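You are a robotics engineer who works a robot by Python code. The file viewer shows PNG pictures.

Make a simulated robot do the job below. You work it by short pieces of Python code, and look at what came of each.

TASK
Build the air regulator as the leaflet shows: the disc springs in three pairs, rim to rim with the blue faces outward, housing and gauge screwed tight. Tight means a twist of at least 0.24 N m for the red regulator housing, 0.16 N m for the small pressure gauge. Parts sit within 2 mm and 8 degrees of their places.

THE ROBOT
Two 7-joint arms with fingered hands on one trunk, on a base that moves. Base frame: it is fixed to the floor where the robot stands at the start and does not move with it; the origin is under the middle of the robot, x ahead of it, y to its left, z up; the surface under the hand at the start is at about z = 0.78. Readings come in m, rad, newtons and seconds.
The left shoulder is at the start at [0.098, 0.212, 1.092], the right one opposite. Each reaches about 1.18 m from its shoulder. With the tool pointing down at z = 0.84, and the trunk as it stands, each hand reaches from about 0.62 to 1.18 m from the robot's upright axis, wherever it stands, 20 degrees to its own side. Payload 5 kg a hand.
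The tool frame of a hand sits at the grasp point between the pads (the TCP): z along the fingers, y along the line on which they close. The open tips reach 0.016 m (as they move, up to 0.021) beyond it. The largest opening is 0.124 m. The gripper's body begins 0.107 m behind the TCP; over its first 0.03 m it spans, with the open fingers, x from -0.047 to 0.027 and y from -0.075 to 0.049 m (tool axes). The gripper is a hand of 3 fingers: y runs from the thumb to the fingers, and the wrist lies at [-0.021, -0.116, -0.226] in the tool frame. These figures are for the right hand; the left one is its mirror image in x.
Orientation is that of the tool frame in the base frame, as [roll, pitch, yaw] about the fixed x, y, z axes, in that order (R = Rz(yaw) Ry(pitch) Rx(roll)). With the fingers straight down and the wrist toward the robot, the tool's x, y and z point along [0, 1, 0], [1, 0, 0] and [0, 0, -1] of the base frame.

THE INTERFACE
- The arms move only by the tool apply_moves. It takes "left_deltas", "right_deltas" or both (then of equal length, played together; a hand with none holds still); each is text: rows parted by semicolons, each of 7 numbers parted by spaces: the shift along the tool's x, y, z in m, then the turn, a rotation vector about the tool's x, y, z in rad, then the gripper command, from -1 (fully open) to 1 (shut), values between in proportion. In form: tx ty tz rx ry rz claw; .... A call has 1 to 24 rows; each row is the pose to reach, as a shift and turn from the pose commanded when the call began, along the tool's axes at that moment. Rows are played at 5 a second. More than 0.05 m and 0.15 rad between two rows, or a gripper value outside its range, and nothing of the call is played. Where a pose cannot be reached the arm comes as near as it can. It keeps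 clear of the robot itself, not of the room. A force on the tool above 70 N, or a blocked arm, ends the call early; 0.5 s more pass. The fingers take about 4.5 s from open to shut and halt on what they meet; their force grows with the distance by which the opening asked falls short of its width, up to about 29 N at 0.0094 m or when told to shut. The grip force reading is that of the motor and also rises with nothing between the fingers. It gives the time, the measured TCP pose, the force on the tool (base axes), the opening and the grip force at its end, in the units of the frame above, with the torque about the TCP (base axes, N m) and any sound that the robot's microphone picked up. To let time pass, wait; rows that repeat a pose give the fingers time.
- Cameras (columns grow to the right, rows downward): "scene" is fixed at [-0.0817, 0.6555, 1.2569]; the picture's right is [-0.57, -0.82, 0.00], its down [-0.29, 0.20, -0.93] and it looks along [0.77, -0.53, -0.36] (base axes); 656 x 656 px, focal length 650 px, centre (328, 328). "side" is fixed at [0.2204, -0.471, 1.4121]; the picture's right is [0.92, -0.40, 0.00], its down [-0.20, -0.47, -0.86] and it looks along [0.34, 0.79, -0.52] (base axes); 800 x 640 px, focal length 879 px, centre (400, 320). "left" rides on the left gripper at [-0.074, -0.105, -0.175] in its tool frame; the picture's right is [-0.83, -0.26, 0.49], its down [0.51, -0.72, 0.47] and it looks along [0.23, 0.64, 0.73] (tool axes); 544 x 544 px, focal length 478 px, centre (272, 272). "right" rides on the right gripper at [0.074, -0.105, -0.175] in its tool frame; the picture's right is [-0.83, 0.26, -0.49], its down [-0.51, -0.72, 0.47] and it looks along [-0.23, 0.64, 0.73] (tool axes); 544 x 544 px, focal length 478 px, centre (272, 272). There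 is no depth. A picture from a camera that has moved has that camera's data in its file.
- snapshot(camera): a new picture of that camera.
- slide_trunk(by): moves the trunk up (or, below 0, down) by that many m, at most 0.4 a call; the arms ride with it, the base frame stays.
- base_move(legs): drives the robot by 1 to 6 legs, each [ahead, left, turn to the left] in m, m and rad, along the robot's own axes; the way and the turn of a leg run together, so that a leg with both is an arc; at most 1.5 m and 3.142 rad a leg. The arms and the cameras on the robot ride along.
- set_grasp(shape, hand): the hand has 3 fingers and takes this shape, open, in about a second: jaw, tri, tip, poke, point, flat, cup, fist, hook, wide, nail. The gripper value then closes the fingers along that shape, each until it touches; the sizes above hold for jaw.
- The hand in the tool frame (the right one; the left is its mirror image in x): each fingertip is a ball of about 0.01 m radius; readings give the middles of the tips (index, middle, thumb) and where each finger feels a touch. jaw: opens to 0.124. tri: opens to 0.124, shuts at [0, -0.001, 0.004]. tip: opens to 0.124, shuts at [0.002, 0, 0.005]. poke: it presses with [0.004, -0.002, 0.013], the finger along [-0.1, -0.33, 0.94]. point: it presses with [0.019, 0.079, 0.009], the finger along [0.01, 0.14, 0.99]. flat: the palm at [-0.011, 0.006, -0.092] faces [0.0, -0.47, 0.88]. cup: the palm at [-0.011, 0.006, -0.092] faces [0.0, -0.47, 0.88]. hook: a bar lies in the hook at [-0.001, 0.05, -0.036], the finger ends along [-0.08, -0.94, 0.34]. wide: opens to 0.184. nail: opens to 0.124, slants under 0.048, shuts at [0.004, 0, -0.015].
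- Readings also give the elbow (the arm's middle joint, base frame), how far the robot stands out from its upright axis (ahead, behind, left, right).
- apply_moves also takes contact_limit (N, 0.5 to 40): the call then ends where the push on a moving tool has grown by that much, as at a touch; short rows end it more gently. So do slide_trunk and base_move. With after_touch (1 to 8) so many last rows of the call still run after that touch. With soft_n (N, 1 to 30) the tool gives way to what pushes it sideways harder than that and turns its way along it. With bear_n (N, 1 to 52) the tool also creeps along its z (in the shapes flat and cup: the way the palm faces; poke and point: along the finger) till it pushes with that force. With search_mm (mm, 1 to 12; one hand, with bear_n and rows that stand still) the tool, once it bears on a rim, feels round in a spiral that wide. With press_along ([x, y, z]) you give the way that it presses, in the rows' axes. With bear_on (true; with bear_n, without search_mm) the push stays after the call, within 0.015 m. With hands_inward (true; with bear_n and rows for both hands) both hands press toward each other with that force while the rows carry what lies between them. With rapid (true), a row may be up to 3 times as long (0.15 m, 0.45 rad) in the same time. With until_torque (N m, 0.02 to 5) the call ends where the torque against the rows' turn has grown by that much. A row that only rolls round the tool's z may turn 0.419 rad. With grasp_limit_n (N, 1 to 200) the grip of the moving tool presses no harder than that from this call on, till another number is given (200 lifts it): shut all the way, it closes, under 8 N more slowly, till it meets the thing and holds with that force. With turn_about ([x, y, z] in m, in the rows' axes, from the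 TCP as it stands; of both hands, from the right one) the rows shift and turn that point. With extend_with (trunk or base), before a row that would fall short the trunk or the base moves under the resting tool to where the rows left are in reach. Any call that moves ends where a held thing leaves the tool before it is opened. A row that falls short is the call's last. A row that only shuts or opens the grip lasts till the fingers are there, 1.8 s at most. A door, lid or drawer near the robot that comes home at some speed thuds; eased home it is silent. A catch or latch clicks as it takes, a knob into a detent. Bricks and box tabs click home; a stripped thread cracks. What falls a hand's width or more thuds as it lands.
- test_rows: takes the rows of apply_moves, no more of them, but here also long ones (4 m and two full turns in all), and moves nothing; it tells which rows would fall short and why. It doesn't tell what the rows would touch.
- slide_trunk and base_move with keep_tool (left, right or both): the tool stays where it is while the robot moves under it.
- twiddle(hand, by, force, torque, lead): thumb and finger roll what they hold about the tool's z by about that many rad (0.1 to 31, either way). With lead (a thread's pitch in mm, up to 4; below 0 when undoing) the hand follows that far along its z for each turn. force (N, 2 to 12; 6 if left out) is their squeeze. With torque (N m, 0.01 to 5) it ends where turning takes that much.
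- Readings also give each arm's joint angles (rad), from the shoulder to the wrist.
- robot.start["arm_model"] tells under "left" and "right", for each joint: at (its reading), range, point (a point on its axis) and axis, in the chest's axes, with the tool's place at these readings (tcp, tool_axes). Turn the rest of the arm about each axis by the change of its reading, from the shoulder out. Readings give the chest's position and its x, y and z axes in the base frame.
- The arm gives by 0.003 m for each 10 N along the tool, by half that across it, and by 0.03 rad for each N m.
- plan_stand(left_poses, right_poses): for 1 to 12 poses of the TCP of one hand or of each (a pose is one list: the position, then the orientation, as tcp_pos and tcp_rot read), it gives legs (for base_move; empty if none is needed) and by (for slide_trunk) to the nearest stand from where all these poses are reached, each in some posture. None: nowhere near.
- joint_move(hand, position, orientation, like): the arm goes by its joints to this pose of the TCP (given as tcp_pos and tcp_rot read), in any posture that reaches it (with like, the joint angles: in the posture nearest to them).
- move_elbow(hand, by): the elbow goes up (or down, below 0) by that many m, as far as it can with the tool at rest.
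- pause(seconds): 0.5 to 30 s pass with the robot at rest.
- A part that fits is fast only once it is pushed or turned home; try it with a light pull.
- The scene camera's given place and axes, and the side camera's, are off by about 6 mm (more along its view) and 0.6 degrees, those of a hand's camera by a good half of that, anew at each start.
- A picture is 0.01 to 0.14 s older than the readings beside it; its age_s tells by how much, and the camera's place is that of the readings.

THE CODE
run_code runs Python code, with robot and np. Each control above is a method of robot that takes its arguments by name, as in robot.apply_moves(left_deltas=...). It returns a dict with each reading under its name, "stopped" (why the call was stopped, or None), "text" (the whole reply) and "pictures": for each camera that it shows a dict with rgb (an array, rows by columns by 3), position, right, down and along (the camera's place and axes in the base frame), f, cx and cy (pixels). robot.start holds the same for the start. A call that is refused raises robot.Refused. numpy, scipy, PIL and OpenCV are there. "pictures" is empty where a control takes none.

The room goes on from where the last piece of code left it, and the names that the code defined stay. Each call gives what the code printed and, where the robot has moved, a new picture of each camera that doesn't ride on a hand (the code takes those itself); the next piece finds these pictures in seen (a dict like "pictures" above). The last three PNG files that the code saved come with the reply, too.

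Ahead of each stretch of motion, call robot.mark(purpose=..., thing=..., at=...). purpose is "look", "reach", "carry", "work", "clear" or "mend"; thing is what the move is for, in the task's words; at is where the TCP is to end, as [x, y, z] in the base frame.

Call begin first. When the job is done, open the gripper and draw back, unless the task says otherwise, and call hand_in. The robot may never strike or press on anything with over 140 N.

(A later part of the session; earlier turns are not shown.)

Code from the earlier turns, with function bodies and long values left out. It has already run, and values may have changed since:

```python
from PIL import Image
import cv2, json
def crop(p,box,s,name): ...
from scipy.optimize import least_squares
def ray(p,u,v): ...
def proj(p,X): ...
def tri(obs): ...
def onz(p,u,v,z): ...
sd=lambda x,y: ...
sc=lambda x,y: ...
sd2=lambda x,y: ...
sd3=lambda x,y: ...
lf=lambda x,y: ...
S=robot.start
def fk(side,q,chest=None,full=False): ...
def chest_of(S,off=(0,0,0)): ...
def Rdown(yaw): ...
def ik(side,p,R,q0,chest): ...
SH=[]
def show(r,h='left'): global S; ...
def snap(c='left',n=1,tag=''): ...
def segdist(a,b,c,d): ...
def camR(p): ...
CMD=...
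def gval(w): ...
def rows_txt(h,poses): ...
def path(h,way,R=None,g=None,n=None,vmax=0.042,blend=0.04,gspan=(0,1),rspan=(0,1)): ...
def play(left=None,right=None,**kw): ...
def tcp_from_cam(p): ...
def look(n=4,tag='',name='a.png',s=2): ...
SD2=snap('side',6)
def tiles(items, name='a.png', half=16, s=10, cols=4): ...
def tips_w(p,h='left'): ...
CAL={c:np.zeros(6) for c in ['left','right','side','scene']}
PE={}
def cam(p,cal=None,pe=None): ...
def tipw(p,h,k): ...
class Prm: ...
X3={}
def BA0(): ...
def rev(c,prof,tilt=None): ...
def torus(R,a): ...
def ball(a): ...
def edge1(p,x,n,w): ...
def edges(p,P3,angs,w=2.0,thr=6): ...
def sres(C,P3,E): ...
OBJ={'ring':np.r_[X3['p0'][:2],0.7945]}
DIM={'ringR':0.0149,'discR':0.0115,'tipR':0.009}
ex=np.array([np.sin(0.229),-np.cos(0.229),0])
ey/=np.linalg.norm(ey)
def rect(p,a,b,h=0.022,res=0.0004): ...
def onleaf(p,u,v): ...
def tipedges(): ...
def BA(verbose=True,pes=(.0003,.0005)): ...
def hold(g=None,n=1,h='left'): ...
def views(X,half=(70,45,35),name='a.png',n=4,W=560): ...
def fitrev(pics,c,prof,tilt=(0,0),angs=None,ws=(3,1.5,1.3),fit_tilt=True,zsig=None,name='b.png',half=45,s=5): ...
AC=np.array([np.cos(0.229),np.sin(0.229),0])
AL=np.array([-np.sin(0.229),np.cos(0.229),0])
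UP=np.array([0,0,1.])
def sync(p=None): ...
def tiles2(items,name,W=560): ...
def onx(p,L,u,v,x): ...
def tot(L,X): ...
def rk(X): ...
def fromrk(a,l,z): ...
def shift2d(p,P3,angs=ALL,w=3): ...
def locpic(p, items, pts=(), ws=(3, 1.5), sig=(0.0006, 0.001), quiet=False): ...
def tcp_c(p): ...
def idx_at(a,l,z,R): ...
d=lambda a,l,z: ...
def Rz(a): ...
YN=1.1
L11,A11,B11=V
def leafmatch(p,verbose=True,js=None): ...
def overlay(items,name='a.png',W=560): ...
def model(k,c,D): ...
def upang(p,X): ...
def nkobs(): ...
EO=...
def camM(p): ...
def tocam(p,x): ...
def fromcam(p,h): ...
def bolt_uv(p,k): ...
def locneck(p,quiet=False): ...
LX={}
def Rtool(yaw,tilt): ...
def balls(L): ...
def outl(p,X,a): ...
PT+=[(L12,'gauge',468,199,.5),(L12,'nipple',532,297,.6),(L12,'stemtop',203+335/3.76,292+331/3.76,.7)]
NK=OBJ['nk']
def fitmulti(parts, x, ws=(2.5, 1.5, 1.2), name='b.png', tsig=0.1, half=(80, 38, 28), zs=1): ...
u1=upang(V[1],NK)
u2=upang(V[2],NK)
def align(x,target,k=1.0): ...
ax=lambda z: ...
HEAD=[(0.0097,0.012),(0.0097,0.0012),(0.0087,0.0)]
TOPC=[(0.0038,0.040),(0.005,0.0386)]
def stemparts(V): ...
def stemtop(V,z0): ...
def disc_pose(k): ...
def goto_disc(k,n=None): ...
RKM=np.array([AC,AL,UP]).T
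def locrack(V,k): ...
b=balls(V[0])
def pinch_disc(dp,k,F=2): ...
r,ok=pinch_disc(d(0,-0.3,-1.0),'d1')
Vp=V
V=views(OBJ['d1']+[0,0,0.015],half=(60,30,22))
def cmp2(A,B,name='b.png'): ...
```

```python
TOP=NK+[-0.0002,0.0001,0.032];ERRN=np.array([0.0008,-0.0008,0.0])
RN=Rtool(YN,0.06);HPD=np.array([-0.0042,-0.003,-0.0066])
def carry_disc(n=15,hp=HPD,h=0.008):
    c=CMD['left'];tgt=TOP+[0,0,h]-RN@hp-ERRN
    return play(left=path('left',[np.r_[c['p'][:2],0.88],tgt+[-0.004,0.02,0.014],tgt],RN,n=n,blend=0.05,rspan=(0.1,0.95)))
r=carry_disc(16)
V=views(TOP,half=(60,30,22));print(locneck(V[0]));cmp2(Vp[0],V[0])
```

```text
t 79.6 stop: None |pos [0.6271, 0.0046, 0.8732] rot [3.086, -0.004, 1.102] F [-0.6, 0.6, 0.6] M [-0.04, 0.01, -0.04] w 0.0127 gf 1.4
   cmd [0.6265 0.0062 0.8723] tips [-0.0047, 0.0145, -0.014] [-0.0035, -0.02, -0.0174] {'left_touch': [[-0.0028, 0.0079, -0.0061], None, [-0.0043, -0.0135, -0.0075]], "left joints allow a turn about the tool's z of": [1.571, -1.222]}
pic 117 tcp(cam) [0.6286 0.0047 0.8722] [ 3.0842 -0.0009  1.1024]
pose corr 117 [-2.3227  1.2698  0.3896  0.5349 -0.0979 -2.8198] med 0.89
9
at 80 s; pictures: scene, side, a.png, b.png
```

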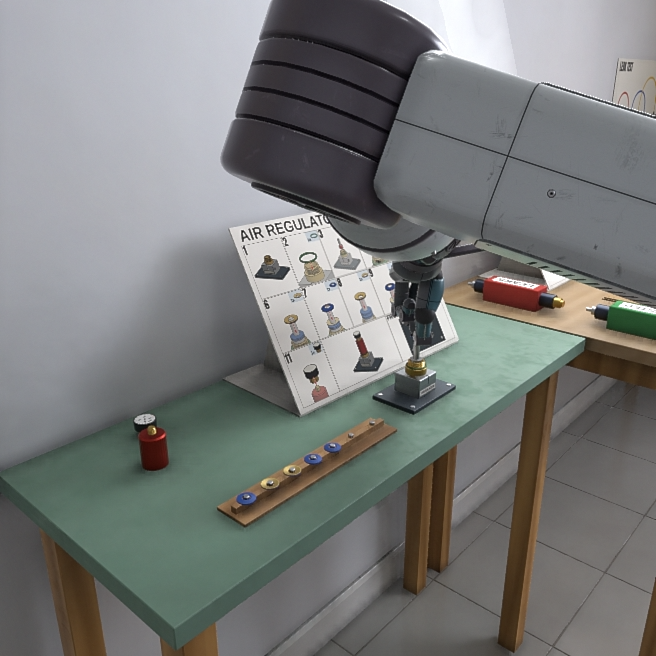

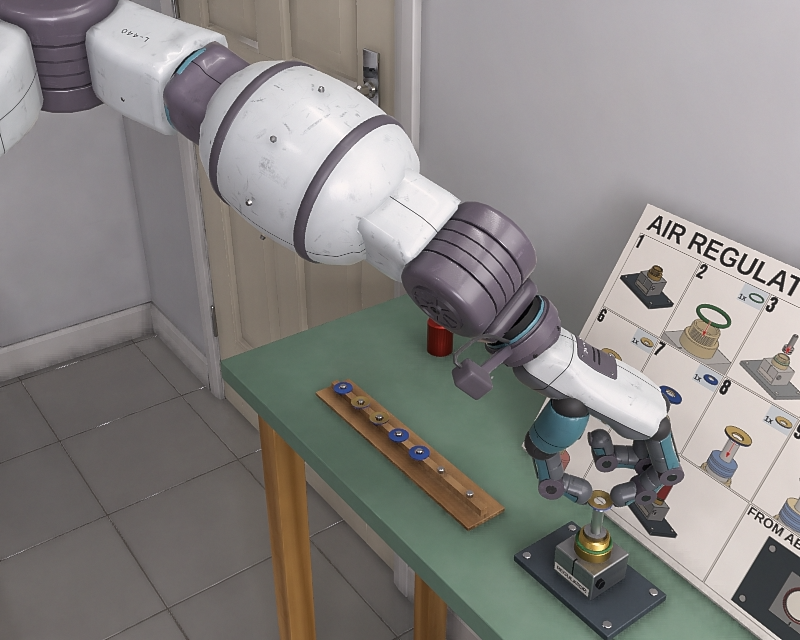

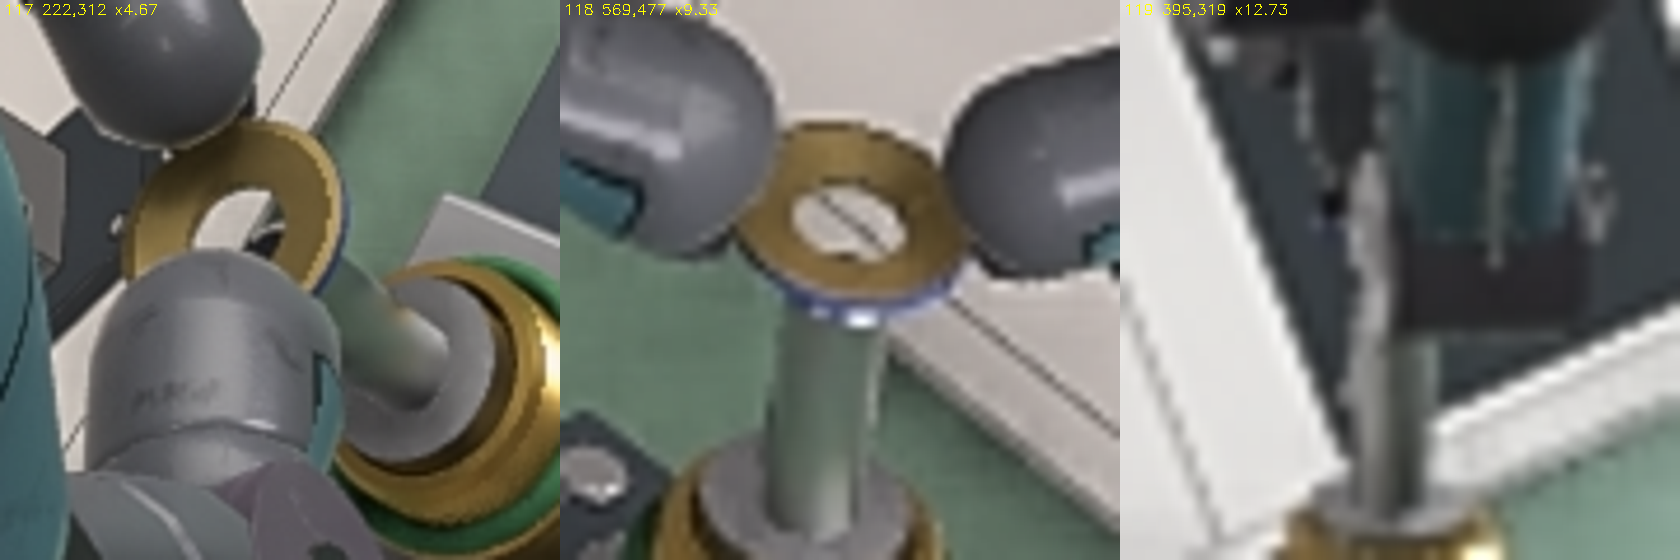

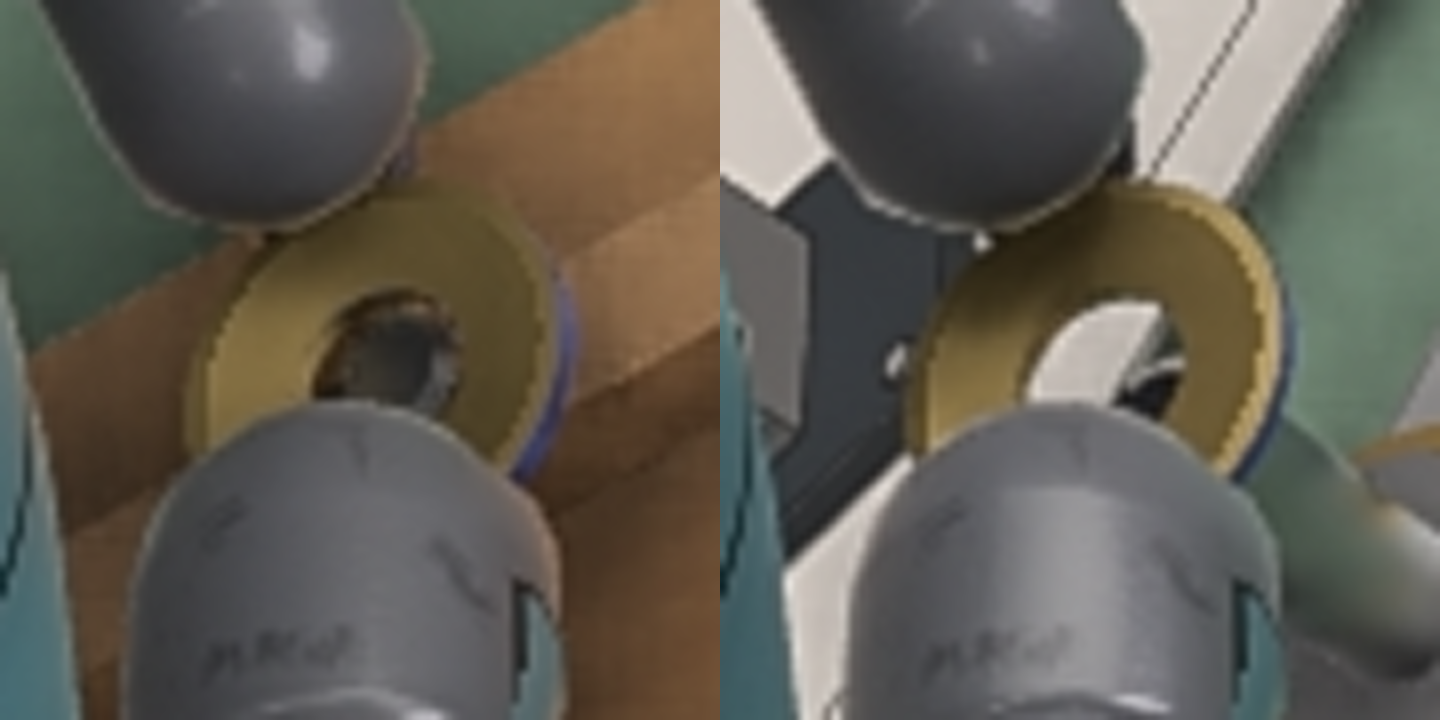

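```python
NPICS=[SH[i] for i in (54,57,63,78,81,84,96,99,102,117)]
PT=[x for x in PT if not(x[0] is L11 and x[1] in('bolt_FR','bolt_BR'))]
for p in NPICS:
    if p is not L11: PT+=leafmatch(p,False,range(14,24))
    for k in('FR','BR','FL'):
        uv=bolt_uv(p,k)
        if uv: PT.append((p,'bolt_'+k,*uv,0.2))
    if p is not L11: EO.append((p,'nk:col',edges(p,model('nk:col',NK,DIM),np.arange(-50,75,6),w=1.5)))
PT+=[(SH[102],'stop',200+160/4,285+222/4,.3),(SH[106],'stop',567+(983-640)/10.67,494+136/10.67,.3)]
BA(False,pes=(.0009,.0015));NK=OBJ['nk'];print(NK,X3['stop']-NK,CAL['left'],CAL['side'])
for p in NPICS: print(p['id'],PE[p['id']]*1000)
LX={k:X3[k].copy() for k in LX if k in X3};BREF={k:X3['bolt_'+k].copy() for k in('FR','BR','FL')}
def locneck(p,quiet=False):
    pts=[(LX[k],u,v,0.3) for _,k,u,v,s in leafmatch(p,False,range(14,24)) if k in LX]
    for k in BREF:
        uv=bolt_uv(p,k)
        if uv: pts.append((BREF[k],*uv,0.15))
    locpic(p,[],pts,ws=(1,),sig=(.0009,.0015),quiet=True)
    locpic(p,[(model('nk:col',NK,DIM),np.arange(-50,75,6))],pts,ws=(1.3,),sig=(.0009,.0015),quiet=quiet)
    return len(pts)
TOP=NK+[0,0,0.032]
RIM=[(0.0116,-0.0008),(0.0116,0.0008)]
def holep(gold): return [(0.0057,-0.0024),(0.0057,-0.0008)] if gold else [(0.0057,0.0008),(0.0057,0.0024)]
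def fit_disc(V,gold,x0=None,name='b.png'):
    L,A=V[:2];t,Rt=tcp_c(L)
    x=np.r_[t+Rt@HPD,0,0] if x0 is None else np.array(x0)
    parts=[(L,0,list(range(-90,35,8))+list(range(165,215,8))),(L,1,range(-200,30,12)),(A,0,list(u1+np.arange(-40,45,10))+list(u1+np.arange(110,255,10))),(A,1,range(0,360,15))]
    def hedges(p,x,an,w):
        cs=[proj(cam(p),rev(x[:3],[q],x[3:])) for q in holep(gold)];out=[]
        for a in np.radians(an):
            n=np.array([np.cos(a),np.sin(a)]);pts=[c[np.argmax(c@n)] for c in cs];e=edge1(p,min(pts,key=lambda q:q@n),n,w)
            if e and e[1]>6: out.append([*e[0],*n])
        return np.array(out).reshape(-1,4)
    for w in(3,2,1.3,1.2):
        Es=[(hedges(p,x,an,w if p is L else min(w,1.8)) if h else edges(p,rev(x[:3],RIM,x[3:]),an,w=w if p is L else min(w,1.8))) for p,h,an in parts]
        def f(x):
            o=[]
            for (p,h,an),E in zip(parts,Es):
                if len(E): o.append(np.min([sres(cam(p),rev(x[:3],[q],x[3:]),E) for q in holep(gold)],0) if h else sres(cam(p),rev(x[:3],RIM,x[3:]),E))
            return np.concatenate(o+[x[3:]*5,[((Rt.T@(x[:3]-t))[2]-HPD[2])/0.0012]*4])
        so=least_squares(f,x,x_scale=[.001]*3+[.05]*2,loss='soft_l1',f_scale=0.3);x=so.x
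    print('disc-top',(x[:3]-TOP)*1000,'tilt',np.degrees(x[3:]),'in tool',Rt.T@(x[:3]-t)*1000,'n',[len(E) for E in Es],'med',np.median(np.abs(so.fun)).round(2),'err',(t-CMD['left']['p'])*1000)
    cv=[rev(x[:3],RIM,x[3:]),rev(x[:3],holep(gold),x[3:]),rev(NK-[0,0,.008],TOPC+HEAD[:1]+[(0.005,0.012)])]
    if name: overlay([(p,TOP-[0,0,.006],hf,cv) for p,hf in zip(V,(50,26,20))],name)
    return x
locneck(V[0]);x=fit_disc(V,True)
```

```text
[0.6229 0.0032 0.8388] [0.     0.0005 0.0323] [-0.0008  0.0015 -0.006   0.0014 -0.0067 -0.0045] [ 0.0021 -0.0065  0.0058  0.0036  0.0017 -0.0059]
54 [-0.1002 -0.746   0.1506  1.221  -1.5423  3.017 ]
57 [-0.2318 -0.6633  0.4829 -0.7356  0.8855 -1.6879]
63 [-0.4698  0.3093  0.063   0.1958  0.2716 -1.0648]
78 [-1.2108 -1.7108  0.2263 -1.1143  1.0226  1.7414]
81 [-0.3027  0.1589 -0.5991  0.7081  0.0551 -0.733 ]
84 [ 0.2211 -0.315   1.0866 -0.134  -0.9499 -0.4138]
96 [ 1.0477  0.9149 -0.481  -0.4519  0.3184  0.1342]
99 [-0.87    0.1211 -1.1296 -1.1963  0.1622 -0.0675]
102 [ 0.79   -0.6807  0.0211 -0.3379  0.044  -1.7588]
117 [-1.065   0.9603 -0.1127  1.1359  0.4507 -1.4621]
pose corr 117 [-1.3733  0.463   0.2643  0.9724  0.2816  3.1655] med 0.37
disc-top [0.1284 0.4739 8.3786] tilt [2.7201 1.5194] in tool [-3.6371 -2.3098 -6.9452] n [22, 17, 20, 24] med 0.29 err [ 0.6108 -0.4071  0.1209]
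at 80 s; pictures: b.png
```

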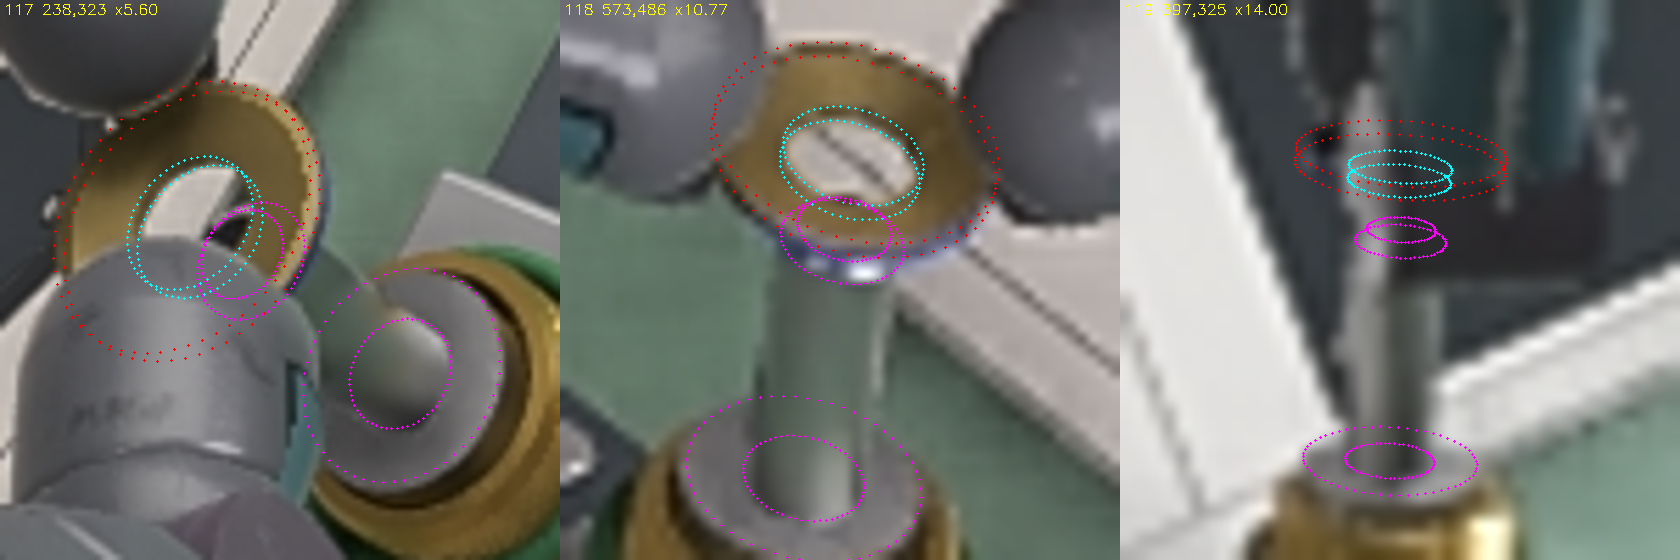

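```python
for _,k,u,v,s in leafmatch(L11,False,range(14,24)):
    if k in LX:
        o,dd=ray(cam(L11),u,v);nrm=np.cross(ex,ey);LX[k]=o+dd*((X3[k]-o)@nrm)/(dd@nrm)
RIM=[(0.0115,-0.0011),(0.0115,0.0011)]
def holep(gold): return [(0.0057,-0.0022),(0.0057,-0.0004)] if gold else [(0.0057,0.0004),(0.0057,0.0022)]
locneck(V[0]);x=fit_disc(V,True)
HD=rev(NK-[0,0,.008],[(0.0099,0.012)])
for p in (V[0],SH[102]): print(shift2d(p,HD,range(-80,100,8),2))
print(shift2d(V[1],HD,u1+np.arange(80,290,10),1.3),shift2d(V[2],rev(NK,[(0.005,0.012)]),u2+np.array([88,90,92,268,270,272]),1.3))
```

```text
pose corr 117 [-1.0332  1.0618 -0.0635  0.4798  0.7634 -0.7608] med 0.23
disc-top [0.04   0.4572 8.265 ] tilt [2.1738 2.4286] in tool [-3.8336 -2.6415 -7.2486] n [19, 16, 20, 24] med 0.28 err [ 0.9267 -0.425  -0.2797]
(array([0.38, 0.94]), 23, np.float64(0.2))
(array([0.54, 0.57]), 17, np.float64(0.12))
(array([-0.37,  0.51]), 21, np.float64(0.08)) (array([-0.26, -1.45]), 3, np.float64(0.02))
at 80 s; pictures: b.png
```

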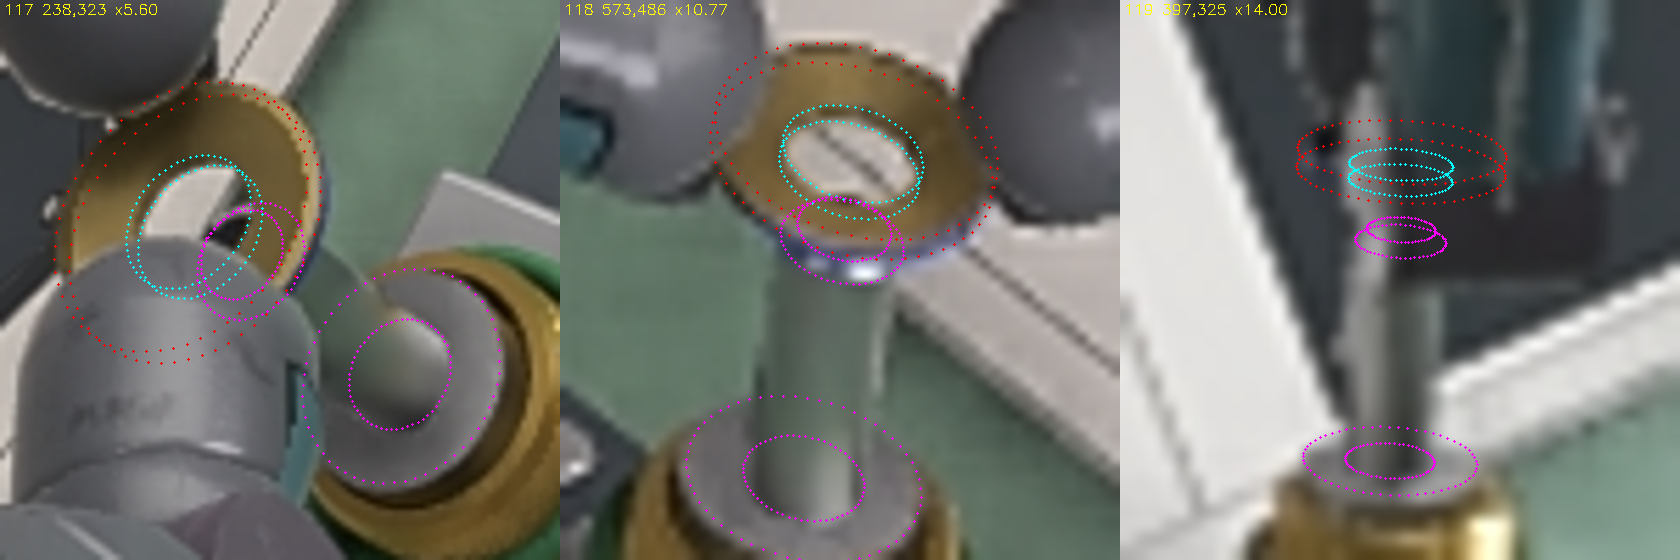

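```python
TOP=NK+[-0.0003,0.0002,0.0321];HPD=np.array([-0.0039,-0.0027,-0.007])
c=CMD['left'];p=c['p']+TOP+[0,0,0.0003]-x[:3]
r=play(left=path('left',[p],n=3))
V=views(TOP,half=(60,30,22));locneck(V[0]);x=fit_disc(V,True)
```

```text
t 80.5 stop: None |pos [0.6279, 0.0041, 0.8651] rot [3.086, -0.002, 1.102] F [1.1, 0.1, -0.3] M [0.0, -0.01, -0.01] w 0.0127 gf 1.6
   cmd [0.6262 0.0059 0.8644] tips [-0.0047, 0.0145, -0.014] [-0.0035, -0.02, -0.0174] {'left_touch': [[-0.003, 0.0084, -0.0056], None, [-0.004, -0.0143, -0.0078]], "left joints allow a turn about the tool's z of": [1.571, -1.222]}
pic 120 tcp(cam) [0.6273 0.0048 0.8639] [ 3.0845 -0.0027  1.1019]
pose corr 120 [ 0.2895  0.8746  0.8468 -1.1044  0.1296  0.4352] med 0.23
disc-top [0.5778 0.6711 0.4127] tilt [-3.0134 -0.778 ] in tool [-3.2528 -2.8017 -6.8424] n [18, 12, 21, 21] med 0.39 err [ 1.3706 -0.33    0.2521]
at 81 s; pictures: scene, side, a.png, b.png
```

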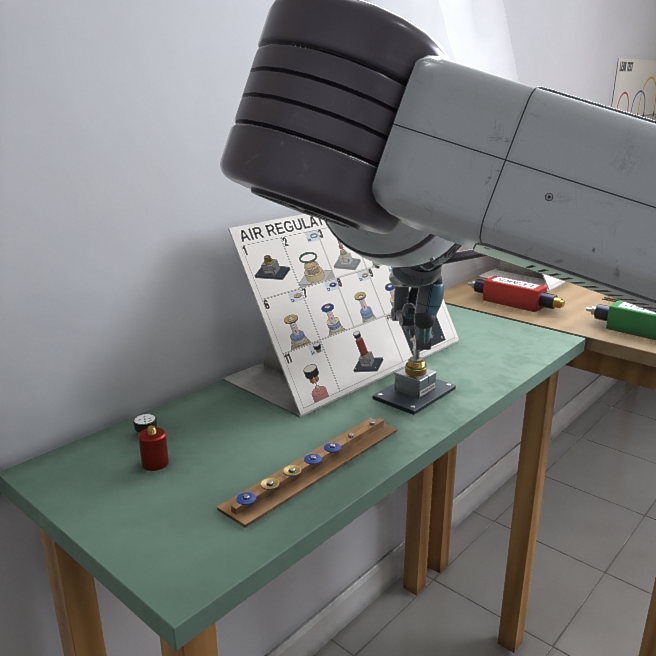

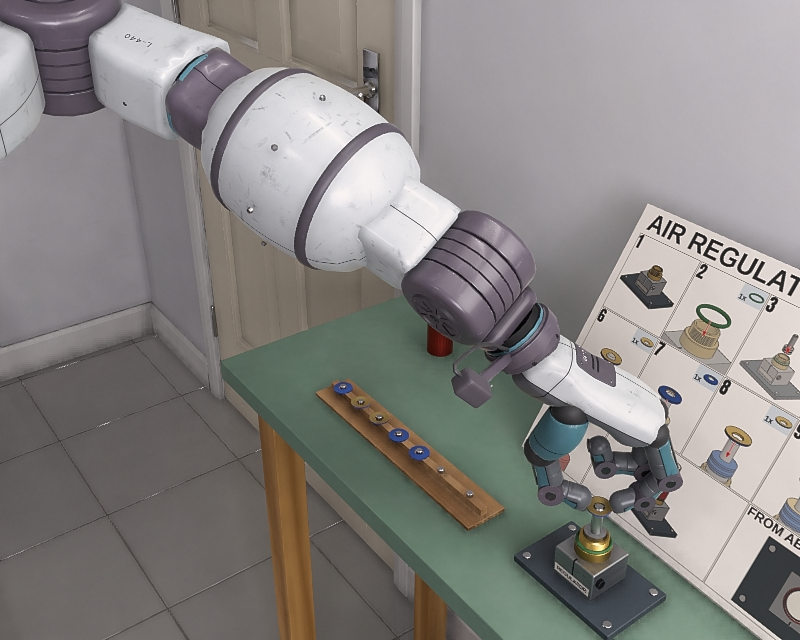

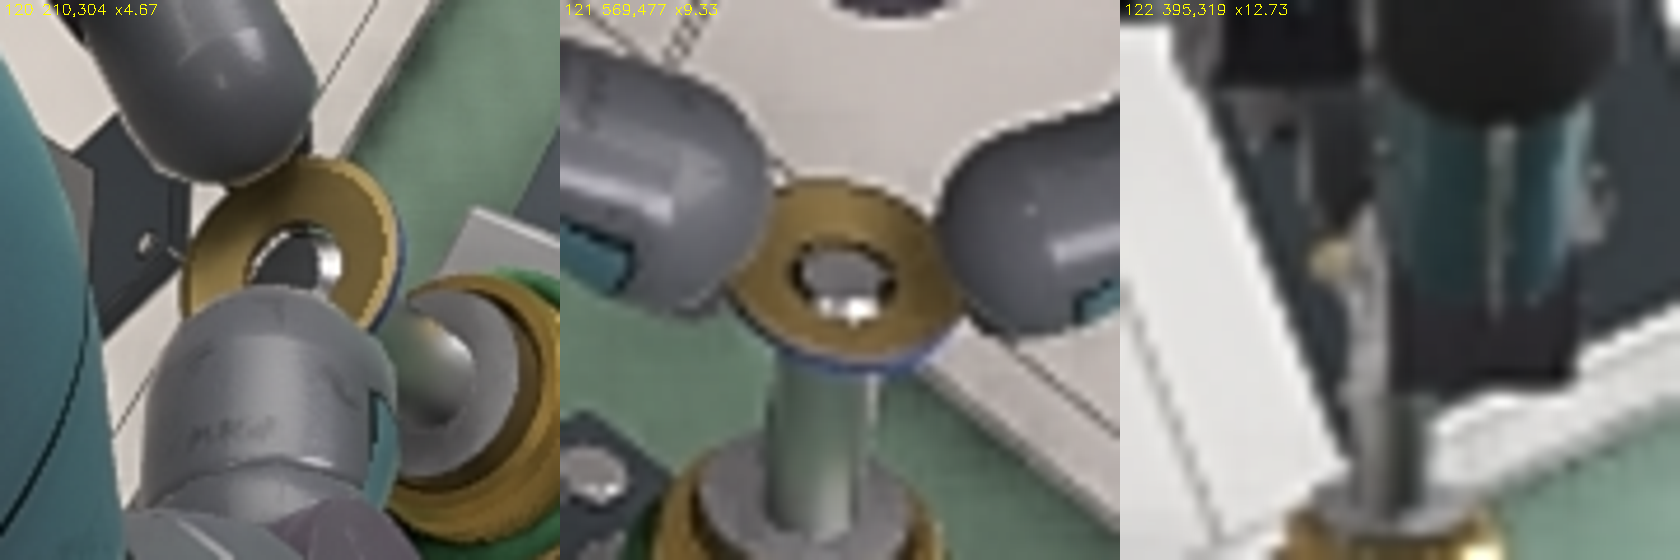

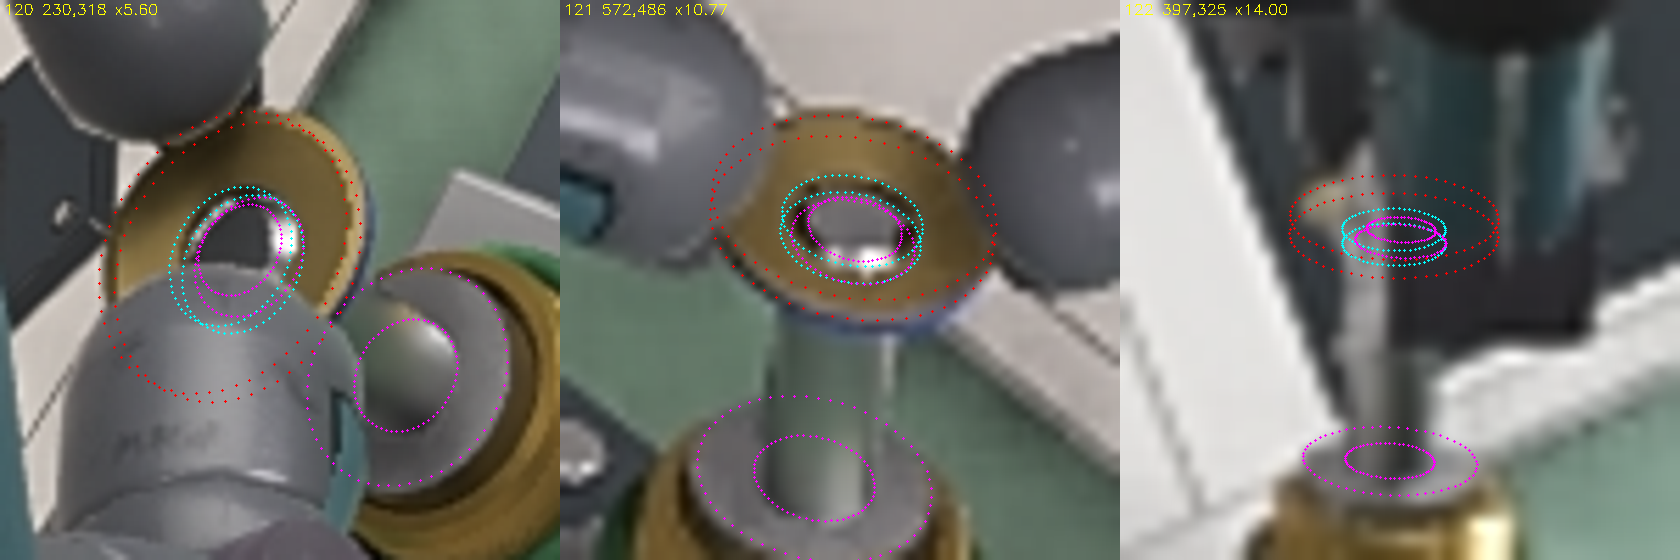

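```python
def slide_release(x,depth,k=0.5):
    c=CMD['left'];off=(TOP-x[:3]);p=c['p']+[k*off[0],k*off[1],off[2]-depth]
    robot.mark(purpose='carry',thing='disc spring',at=list(p))
    r=play(left=path('left',[p],n=5))
    return r
r=slide_release(x,0.0228)
Vp=views(TOP-[0,0,0.02],half=(60,30,22),name='b.png',n=2)
if r['stopped'] is None:
    robot.mark(purpose='clear',thing='disc spring',at=list(CMD['left']['p']))
    r=play(left=hold(gval(0.027),1))
else: sync(Vp[0])
V=views(TOP-[0,0,0.02],half=(60,30,22))
```

```text
t 81.9 stop: None |pos [0.6272, 0.0041, 0.8431] rot [3.086, -0.002, 1.102] F [1.3, 0.6, -1.0] M [-0.03, -0.02, -0.01] w 0.0127 gf 2.6
   cmd [0.6259 0.0056 0.8412] tips [-0.0047, 0.0145, -0.014] [-0.0035, -0.02, -0.0174] {'left_touch': [[-0.0027, 0.0074, -0.0067], None, [-0.0044, -0.0135, -0.0081]], "left joints allow a turn about the tool's z of": [1.571, -1.222]}
pic 123 tcp(cam) [0.6269 0.0041 0.8417] [ 3.0835 -0.0013  1.1035]
t 83.1 stop: None |pos [0.627, 0.004, 0.8432] rot [3.086, -0.002, 1.102] F [-0.4, -0.5, 0.3] M [0.0, 0.02, 0.01] w 0.0285 gf 0.0
   cmd [0.6259 0.0056 0.8412] tips [-0.0038, 0.024, -0.015] [-0.0014, -0.0249, -0.0169] {'left_mean force': [0.25, 0.42, -0.03], 'right_mean force': [0.16, 0.08, -0.01], "left joints allow a turn about the tool's z of": [1.571, -1.222]}
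pic 126 tcp(cam) [0.6267 0.004  0.8418] [ 3.0834 -0.0017  1.1034]
at 83 s; pictures: scene, side, b.png, a.png
```

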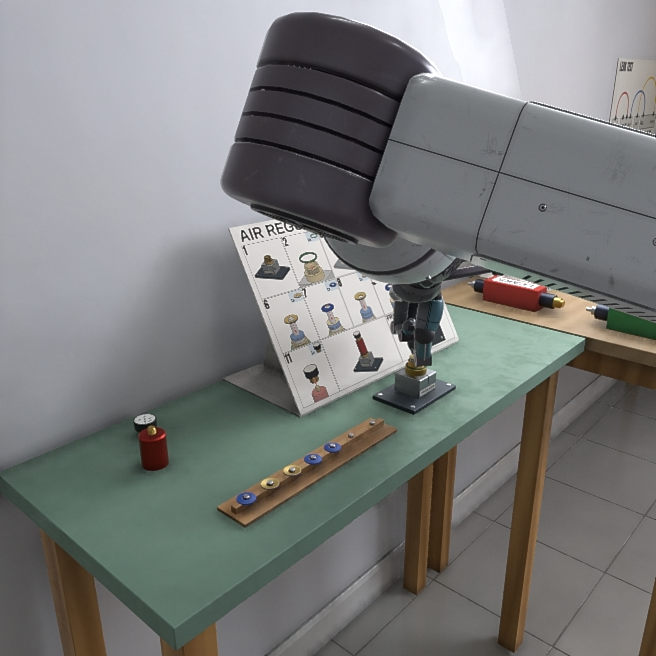

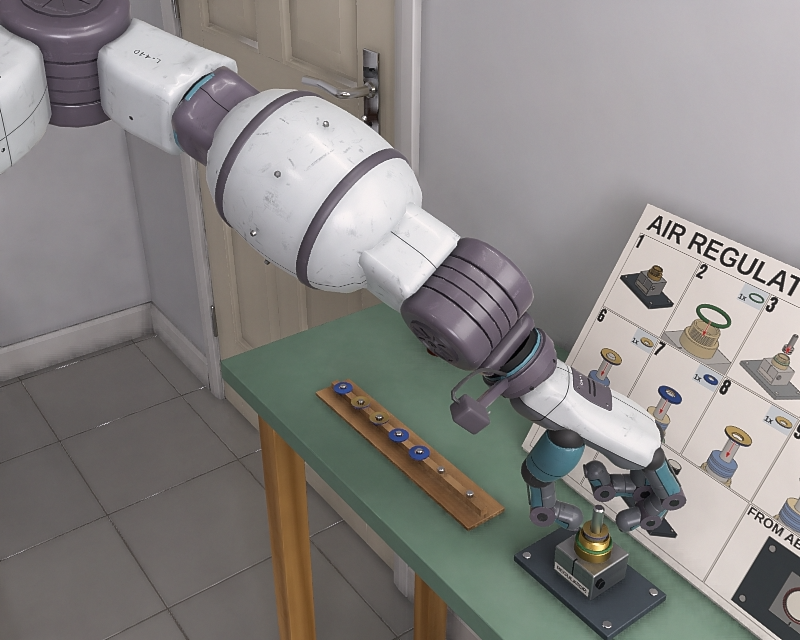

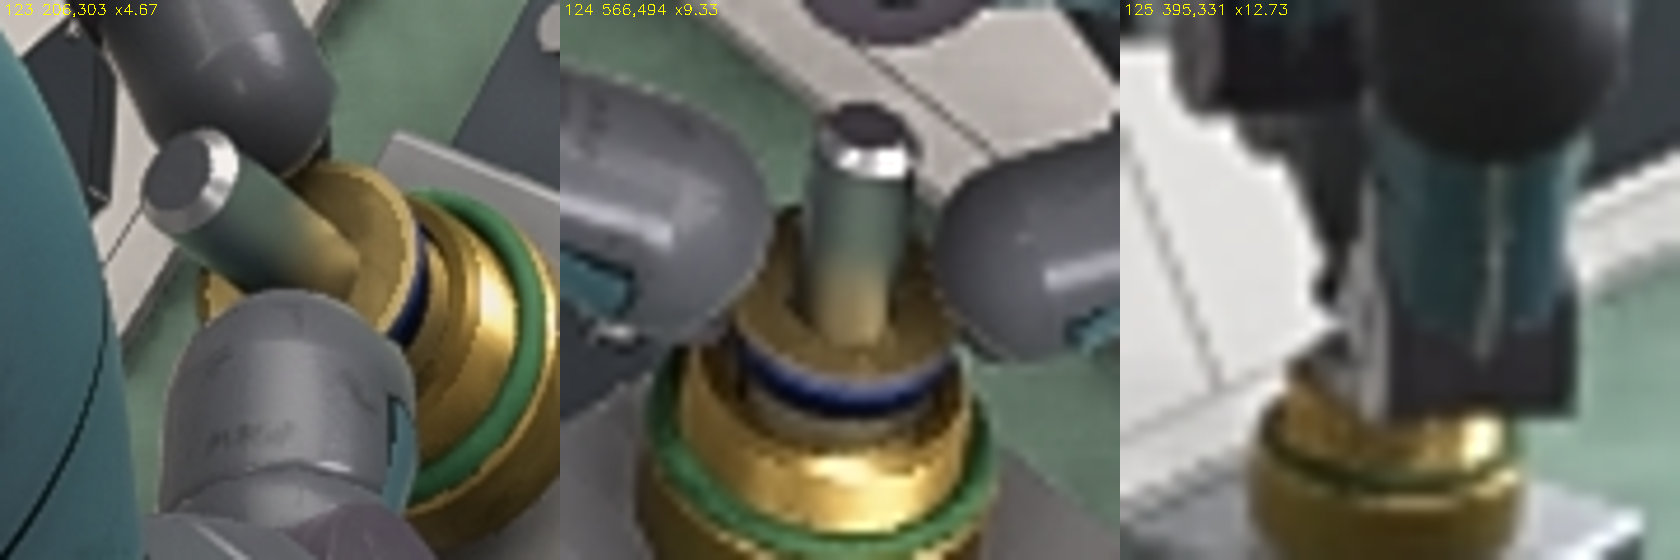

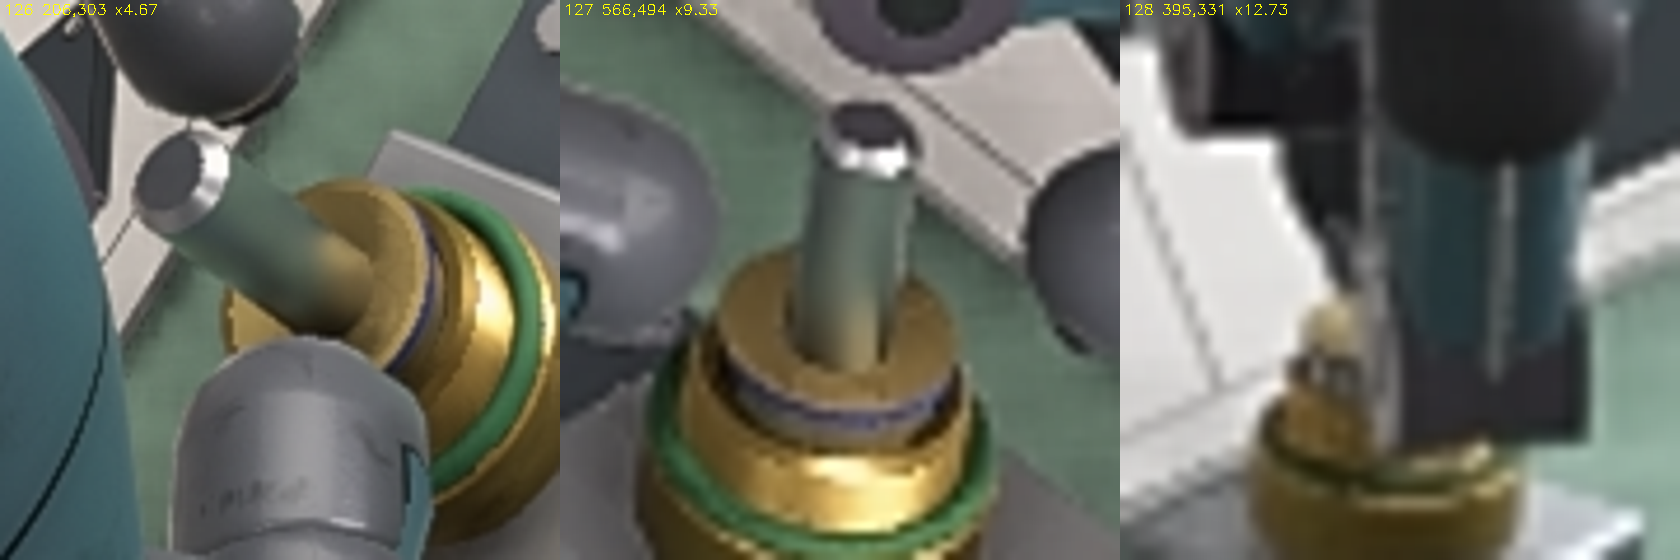

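```python
GP=np.array([-0.004,-0.0023,-0.008]);ERRK=np.array([0.0009,-0.0005,0.0009])
def rackdisc(k): return rev(OBJ[k],[(0.0114,-0.0009),(0.0114,0.0009)])
def locrack(V,k,name='b.png'):
    L=V[0];locpic(L,[(rackdisc(k),range(-200,50,8))],ws=(3.5,2,1.3),sig=(.0008,.0012),quiet=True)
    t,Rt=tcp_c(L);g=Rt.T@(OBJ[k]-t);print('disc in tool',g*1000,'err',(t-CMD['left']['p'])*1000,'raw err',(tcp_from_cam(L)[0]-CMD['left']['p'])*1000)
    b=balls(L);overlay([(p,OBJ[k],hf,[rackdisc(k),outl(p,b[0],.0092),outl(p,b[1],.0108)]) for p,hf in zip(V,(70,35,26))],name)
    return Rt@(g-GP)
print({k:OBJ[k] for k in OBJ});print({k:X3[k] for k in X3 if k[0]=='p'})
r=goto_disc('d2',15)
V=views(OBJ['d2']+[0,0,0.003],half=(70,35,26));dp=locrack(V,'d2','a.png');print(dp*1000,S['left_elbow'])
```

```text
{'ring': array([0.5658, 0.1366, 0.7946]), 'd1': array([0.5544, 0.1817, 0.7956]), 'd2': array([0.546 , 0.2191, 0.7939]), 'd3': array([0.5374, 0.2561, 0.7939]), 'd4': array([0.5283, 0.2927, 0.7956]), 'd5': array([0.5195, 0.3298, 0.7953]), 'd6': array([0.5112, 0.3672, 0.7938]), 'nk': array([0.6229, 0.0032, 0.8388])}
{'p4': array([0.5287, 0.2928, 0.7971]), 'p0': array([0.5656, 0.1365, 0.7979]), 'p1': array([0.5548, 0.1823, 0.7971]), 'p5': array([0.5199, 0.3299, 0.7971]), 'p3': array([0.537 , 0.2558, 0.7977]), 'p6': array([0.5109, 0.3671, 0.7972]), 'p2': array([0.546 , 0.2192, 0.7973])}
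t 86.5 stop: None |pos [0.5475, 0.2236, 0.7873] rot [3.08, -0.003, 1.796] F [0.5, 0.6, -0.3] M [-0.01, 0.0, 0.01] w 0.0285 gf 0.2
   cmd [0.5469 0.2242 0.7851] tips [-0.0038, 0.024, -0.015] [-0.0014, -0.0249, -0.0169] {"left joints allow a turn about the tool's z of": [0.698, -1.745]}
pic 129 tcp(cam) [0.5473 0.2231 0.7848] [ 3.081  -0.0023  1.7994]
disc in tool [-3.794  -0.7951 -9.6127] err [-0.4217 -0.9978 -0.7907] raw err [ 0.3144 -1.0579 -0.3679]
[1.3225 0.5153 1.701 ] [0.1492, 0.5251, 1.1694]
at 86 s; pictures: scene, side, a.png
```

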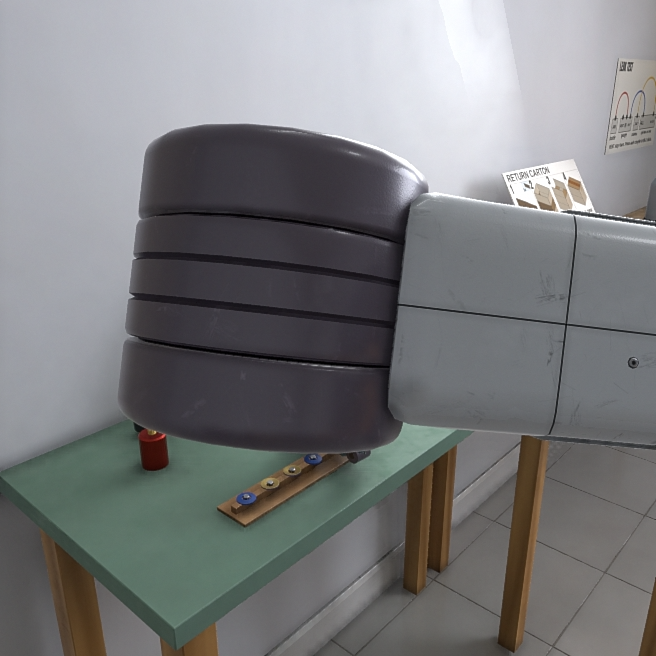

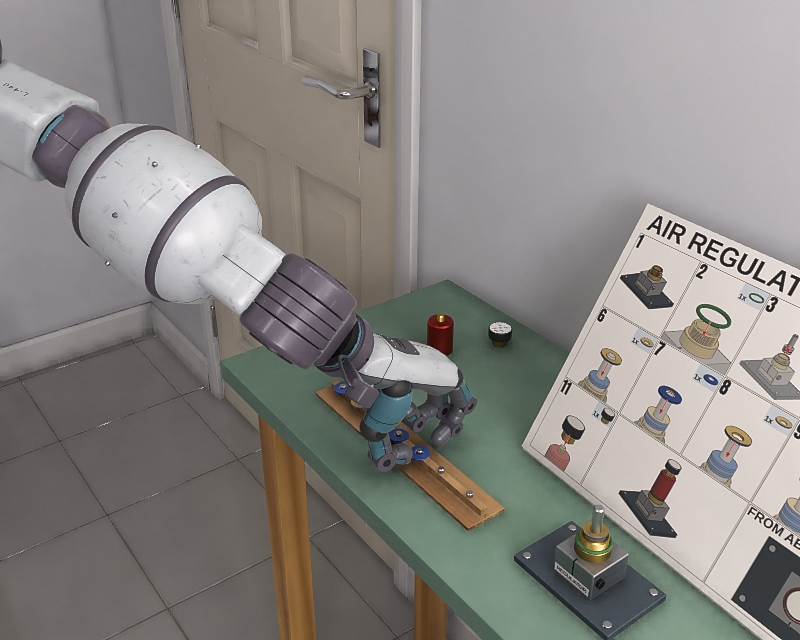

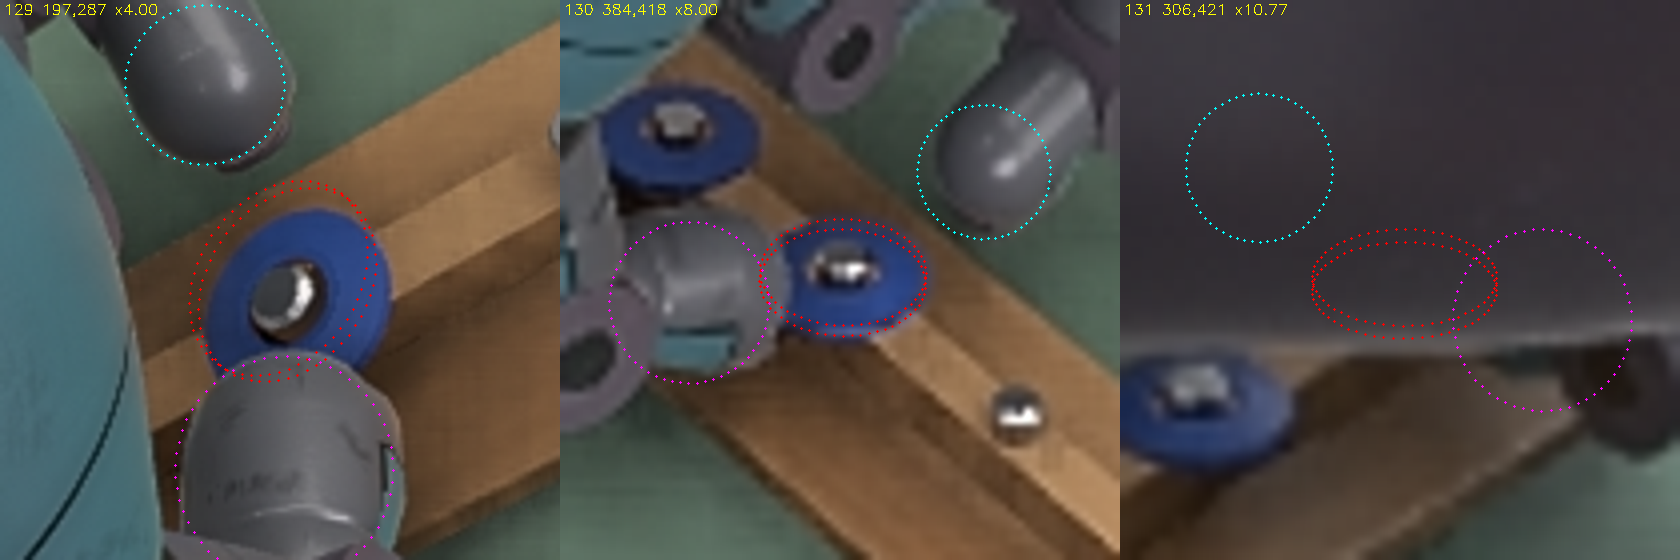

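```python
def coarse(p,P3,angs,rg=7):
    uv=proj(cam(p),P3);N=np.array([[np.cos(a),np.sin(a)] for a in np.radians(list(angs))]);Xs=np.array([uv[np.argmax(uv@n)] for n in N])
    im=cv2.GaussianBlur(p['rgb'].astype(np.float32),(0,0),0.8);gx=cv2.Sobel(im,-1,1,0);gy=cv2.Sobel(im,-1,0,1)
    s=np.arange(-rg,rg+.1,0.5);DX,DY=np.meshgrid(s,s);U=(Xs[:,0][None]+DX.reshape(-1,1)-.5).astype(np.float32);W=(Xs[:,1][None]+DY.reshape(-1,1)-.5).astype(np.float32)
    G=cv2.remap(gx,U,W,cv2.INTER_LINEAR)*N[None,:,0,None]+cv2.remap(gy,U,W,cv2.INTER_LINEAR)*N[None,:,1,None]
    sc=np.sqrt(np.linalg.norm(G,axis=2)).mean(1);i=sc.argmax();return np.array([DX.ravel()[i],DY.ravel()[i]])
for k in('d1','d4','d5'): OBJ[k]=np.r_[X3['p'+k[1]][:2],0.7953]
def locrack(V,k,name='a.png'):
    L=V[0];c=CMD['left'];t0=tcp_from_cam(L)[0]
    tm=(t0+np.array(L['S']['left_tcp_pos'])-[0.0005,-0.0008,0.0011]+c['p']+ERRK)/3
    PE[L['id']]=np.r_[tm-t0,0,0,0];an=range(-200,50,8)
    sh=coarse(L,rackdisc(k),an);pts=[(X3[j],u,v,0.5) for _,j,u,v,s in leafmatch(L,False,range(14)) if j in LXR for X3[j] in [LXR[j]]]
    e0=PE[L['id']].copy();uvc=proj(cam(L),OBJ[k])+sh
    def solve(E):
        def f(e):
            C=cam(L,None,e)
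            return np.concatenate([sres(C,rackdisc(k),E)/0.6 if E is not None else (proj(C,OBJ[k])-uvc)/0.2]+[(proj(C,X)-[u,v])/s for X,u,v,s in pts]+[(e[:3]-e0[:3])/.0005,e[3:]/.0012])
        PE[L['id']]=least_squares(f,PE[L['id']],x_scale=.001,loss='soft_l1').x
    solve(None);solve(edges(L,rackdisc(k),an,w=1.8))
    t,Rt=tcp_c(L);g=Rt.T@(OBJ[k]-t);print('shift',sh,len(pts),'disc in tool',g*1000,'err',(t-c['p'])*1000)
    b=balls(L);overlay([(p,OBJ[k],hf,[rackdisc(k),outl(p,b[0],.0092),outl(p,b[1],.0108)]) for p,hf in zip(V,(70,35,26))],name)
    return Rt@(g-GP)
LXR={}
for _,k,u,v,s in leafmatch(SD2,False,range(14)):
    if k in X3: o,dd=ray(cam(SD2),u,v);LXR[k]=o+dd*((X3[k]-o)@nrm)/(dd@nrm)
dp=locrack(V,'d2');print(dp*1000)
```

```text
shift [1.  4.5] 0 disc in tool [-3.7135 -3.8166 -7.6861] err [ 2.4318 -0.4225  1.3195]
[-1.5208 -0.0582 -0.4058]
at 86 s; pictures: a.png
```

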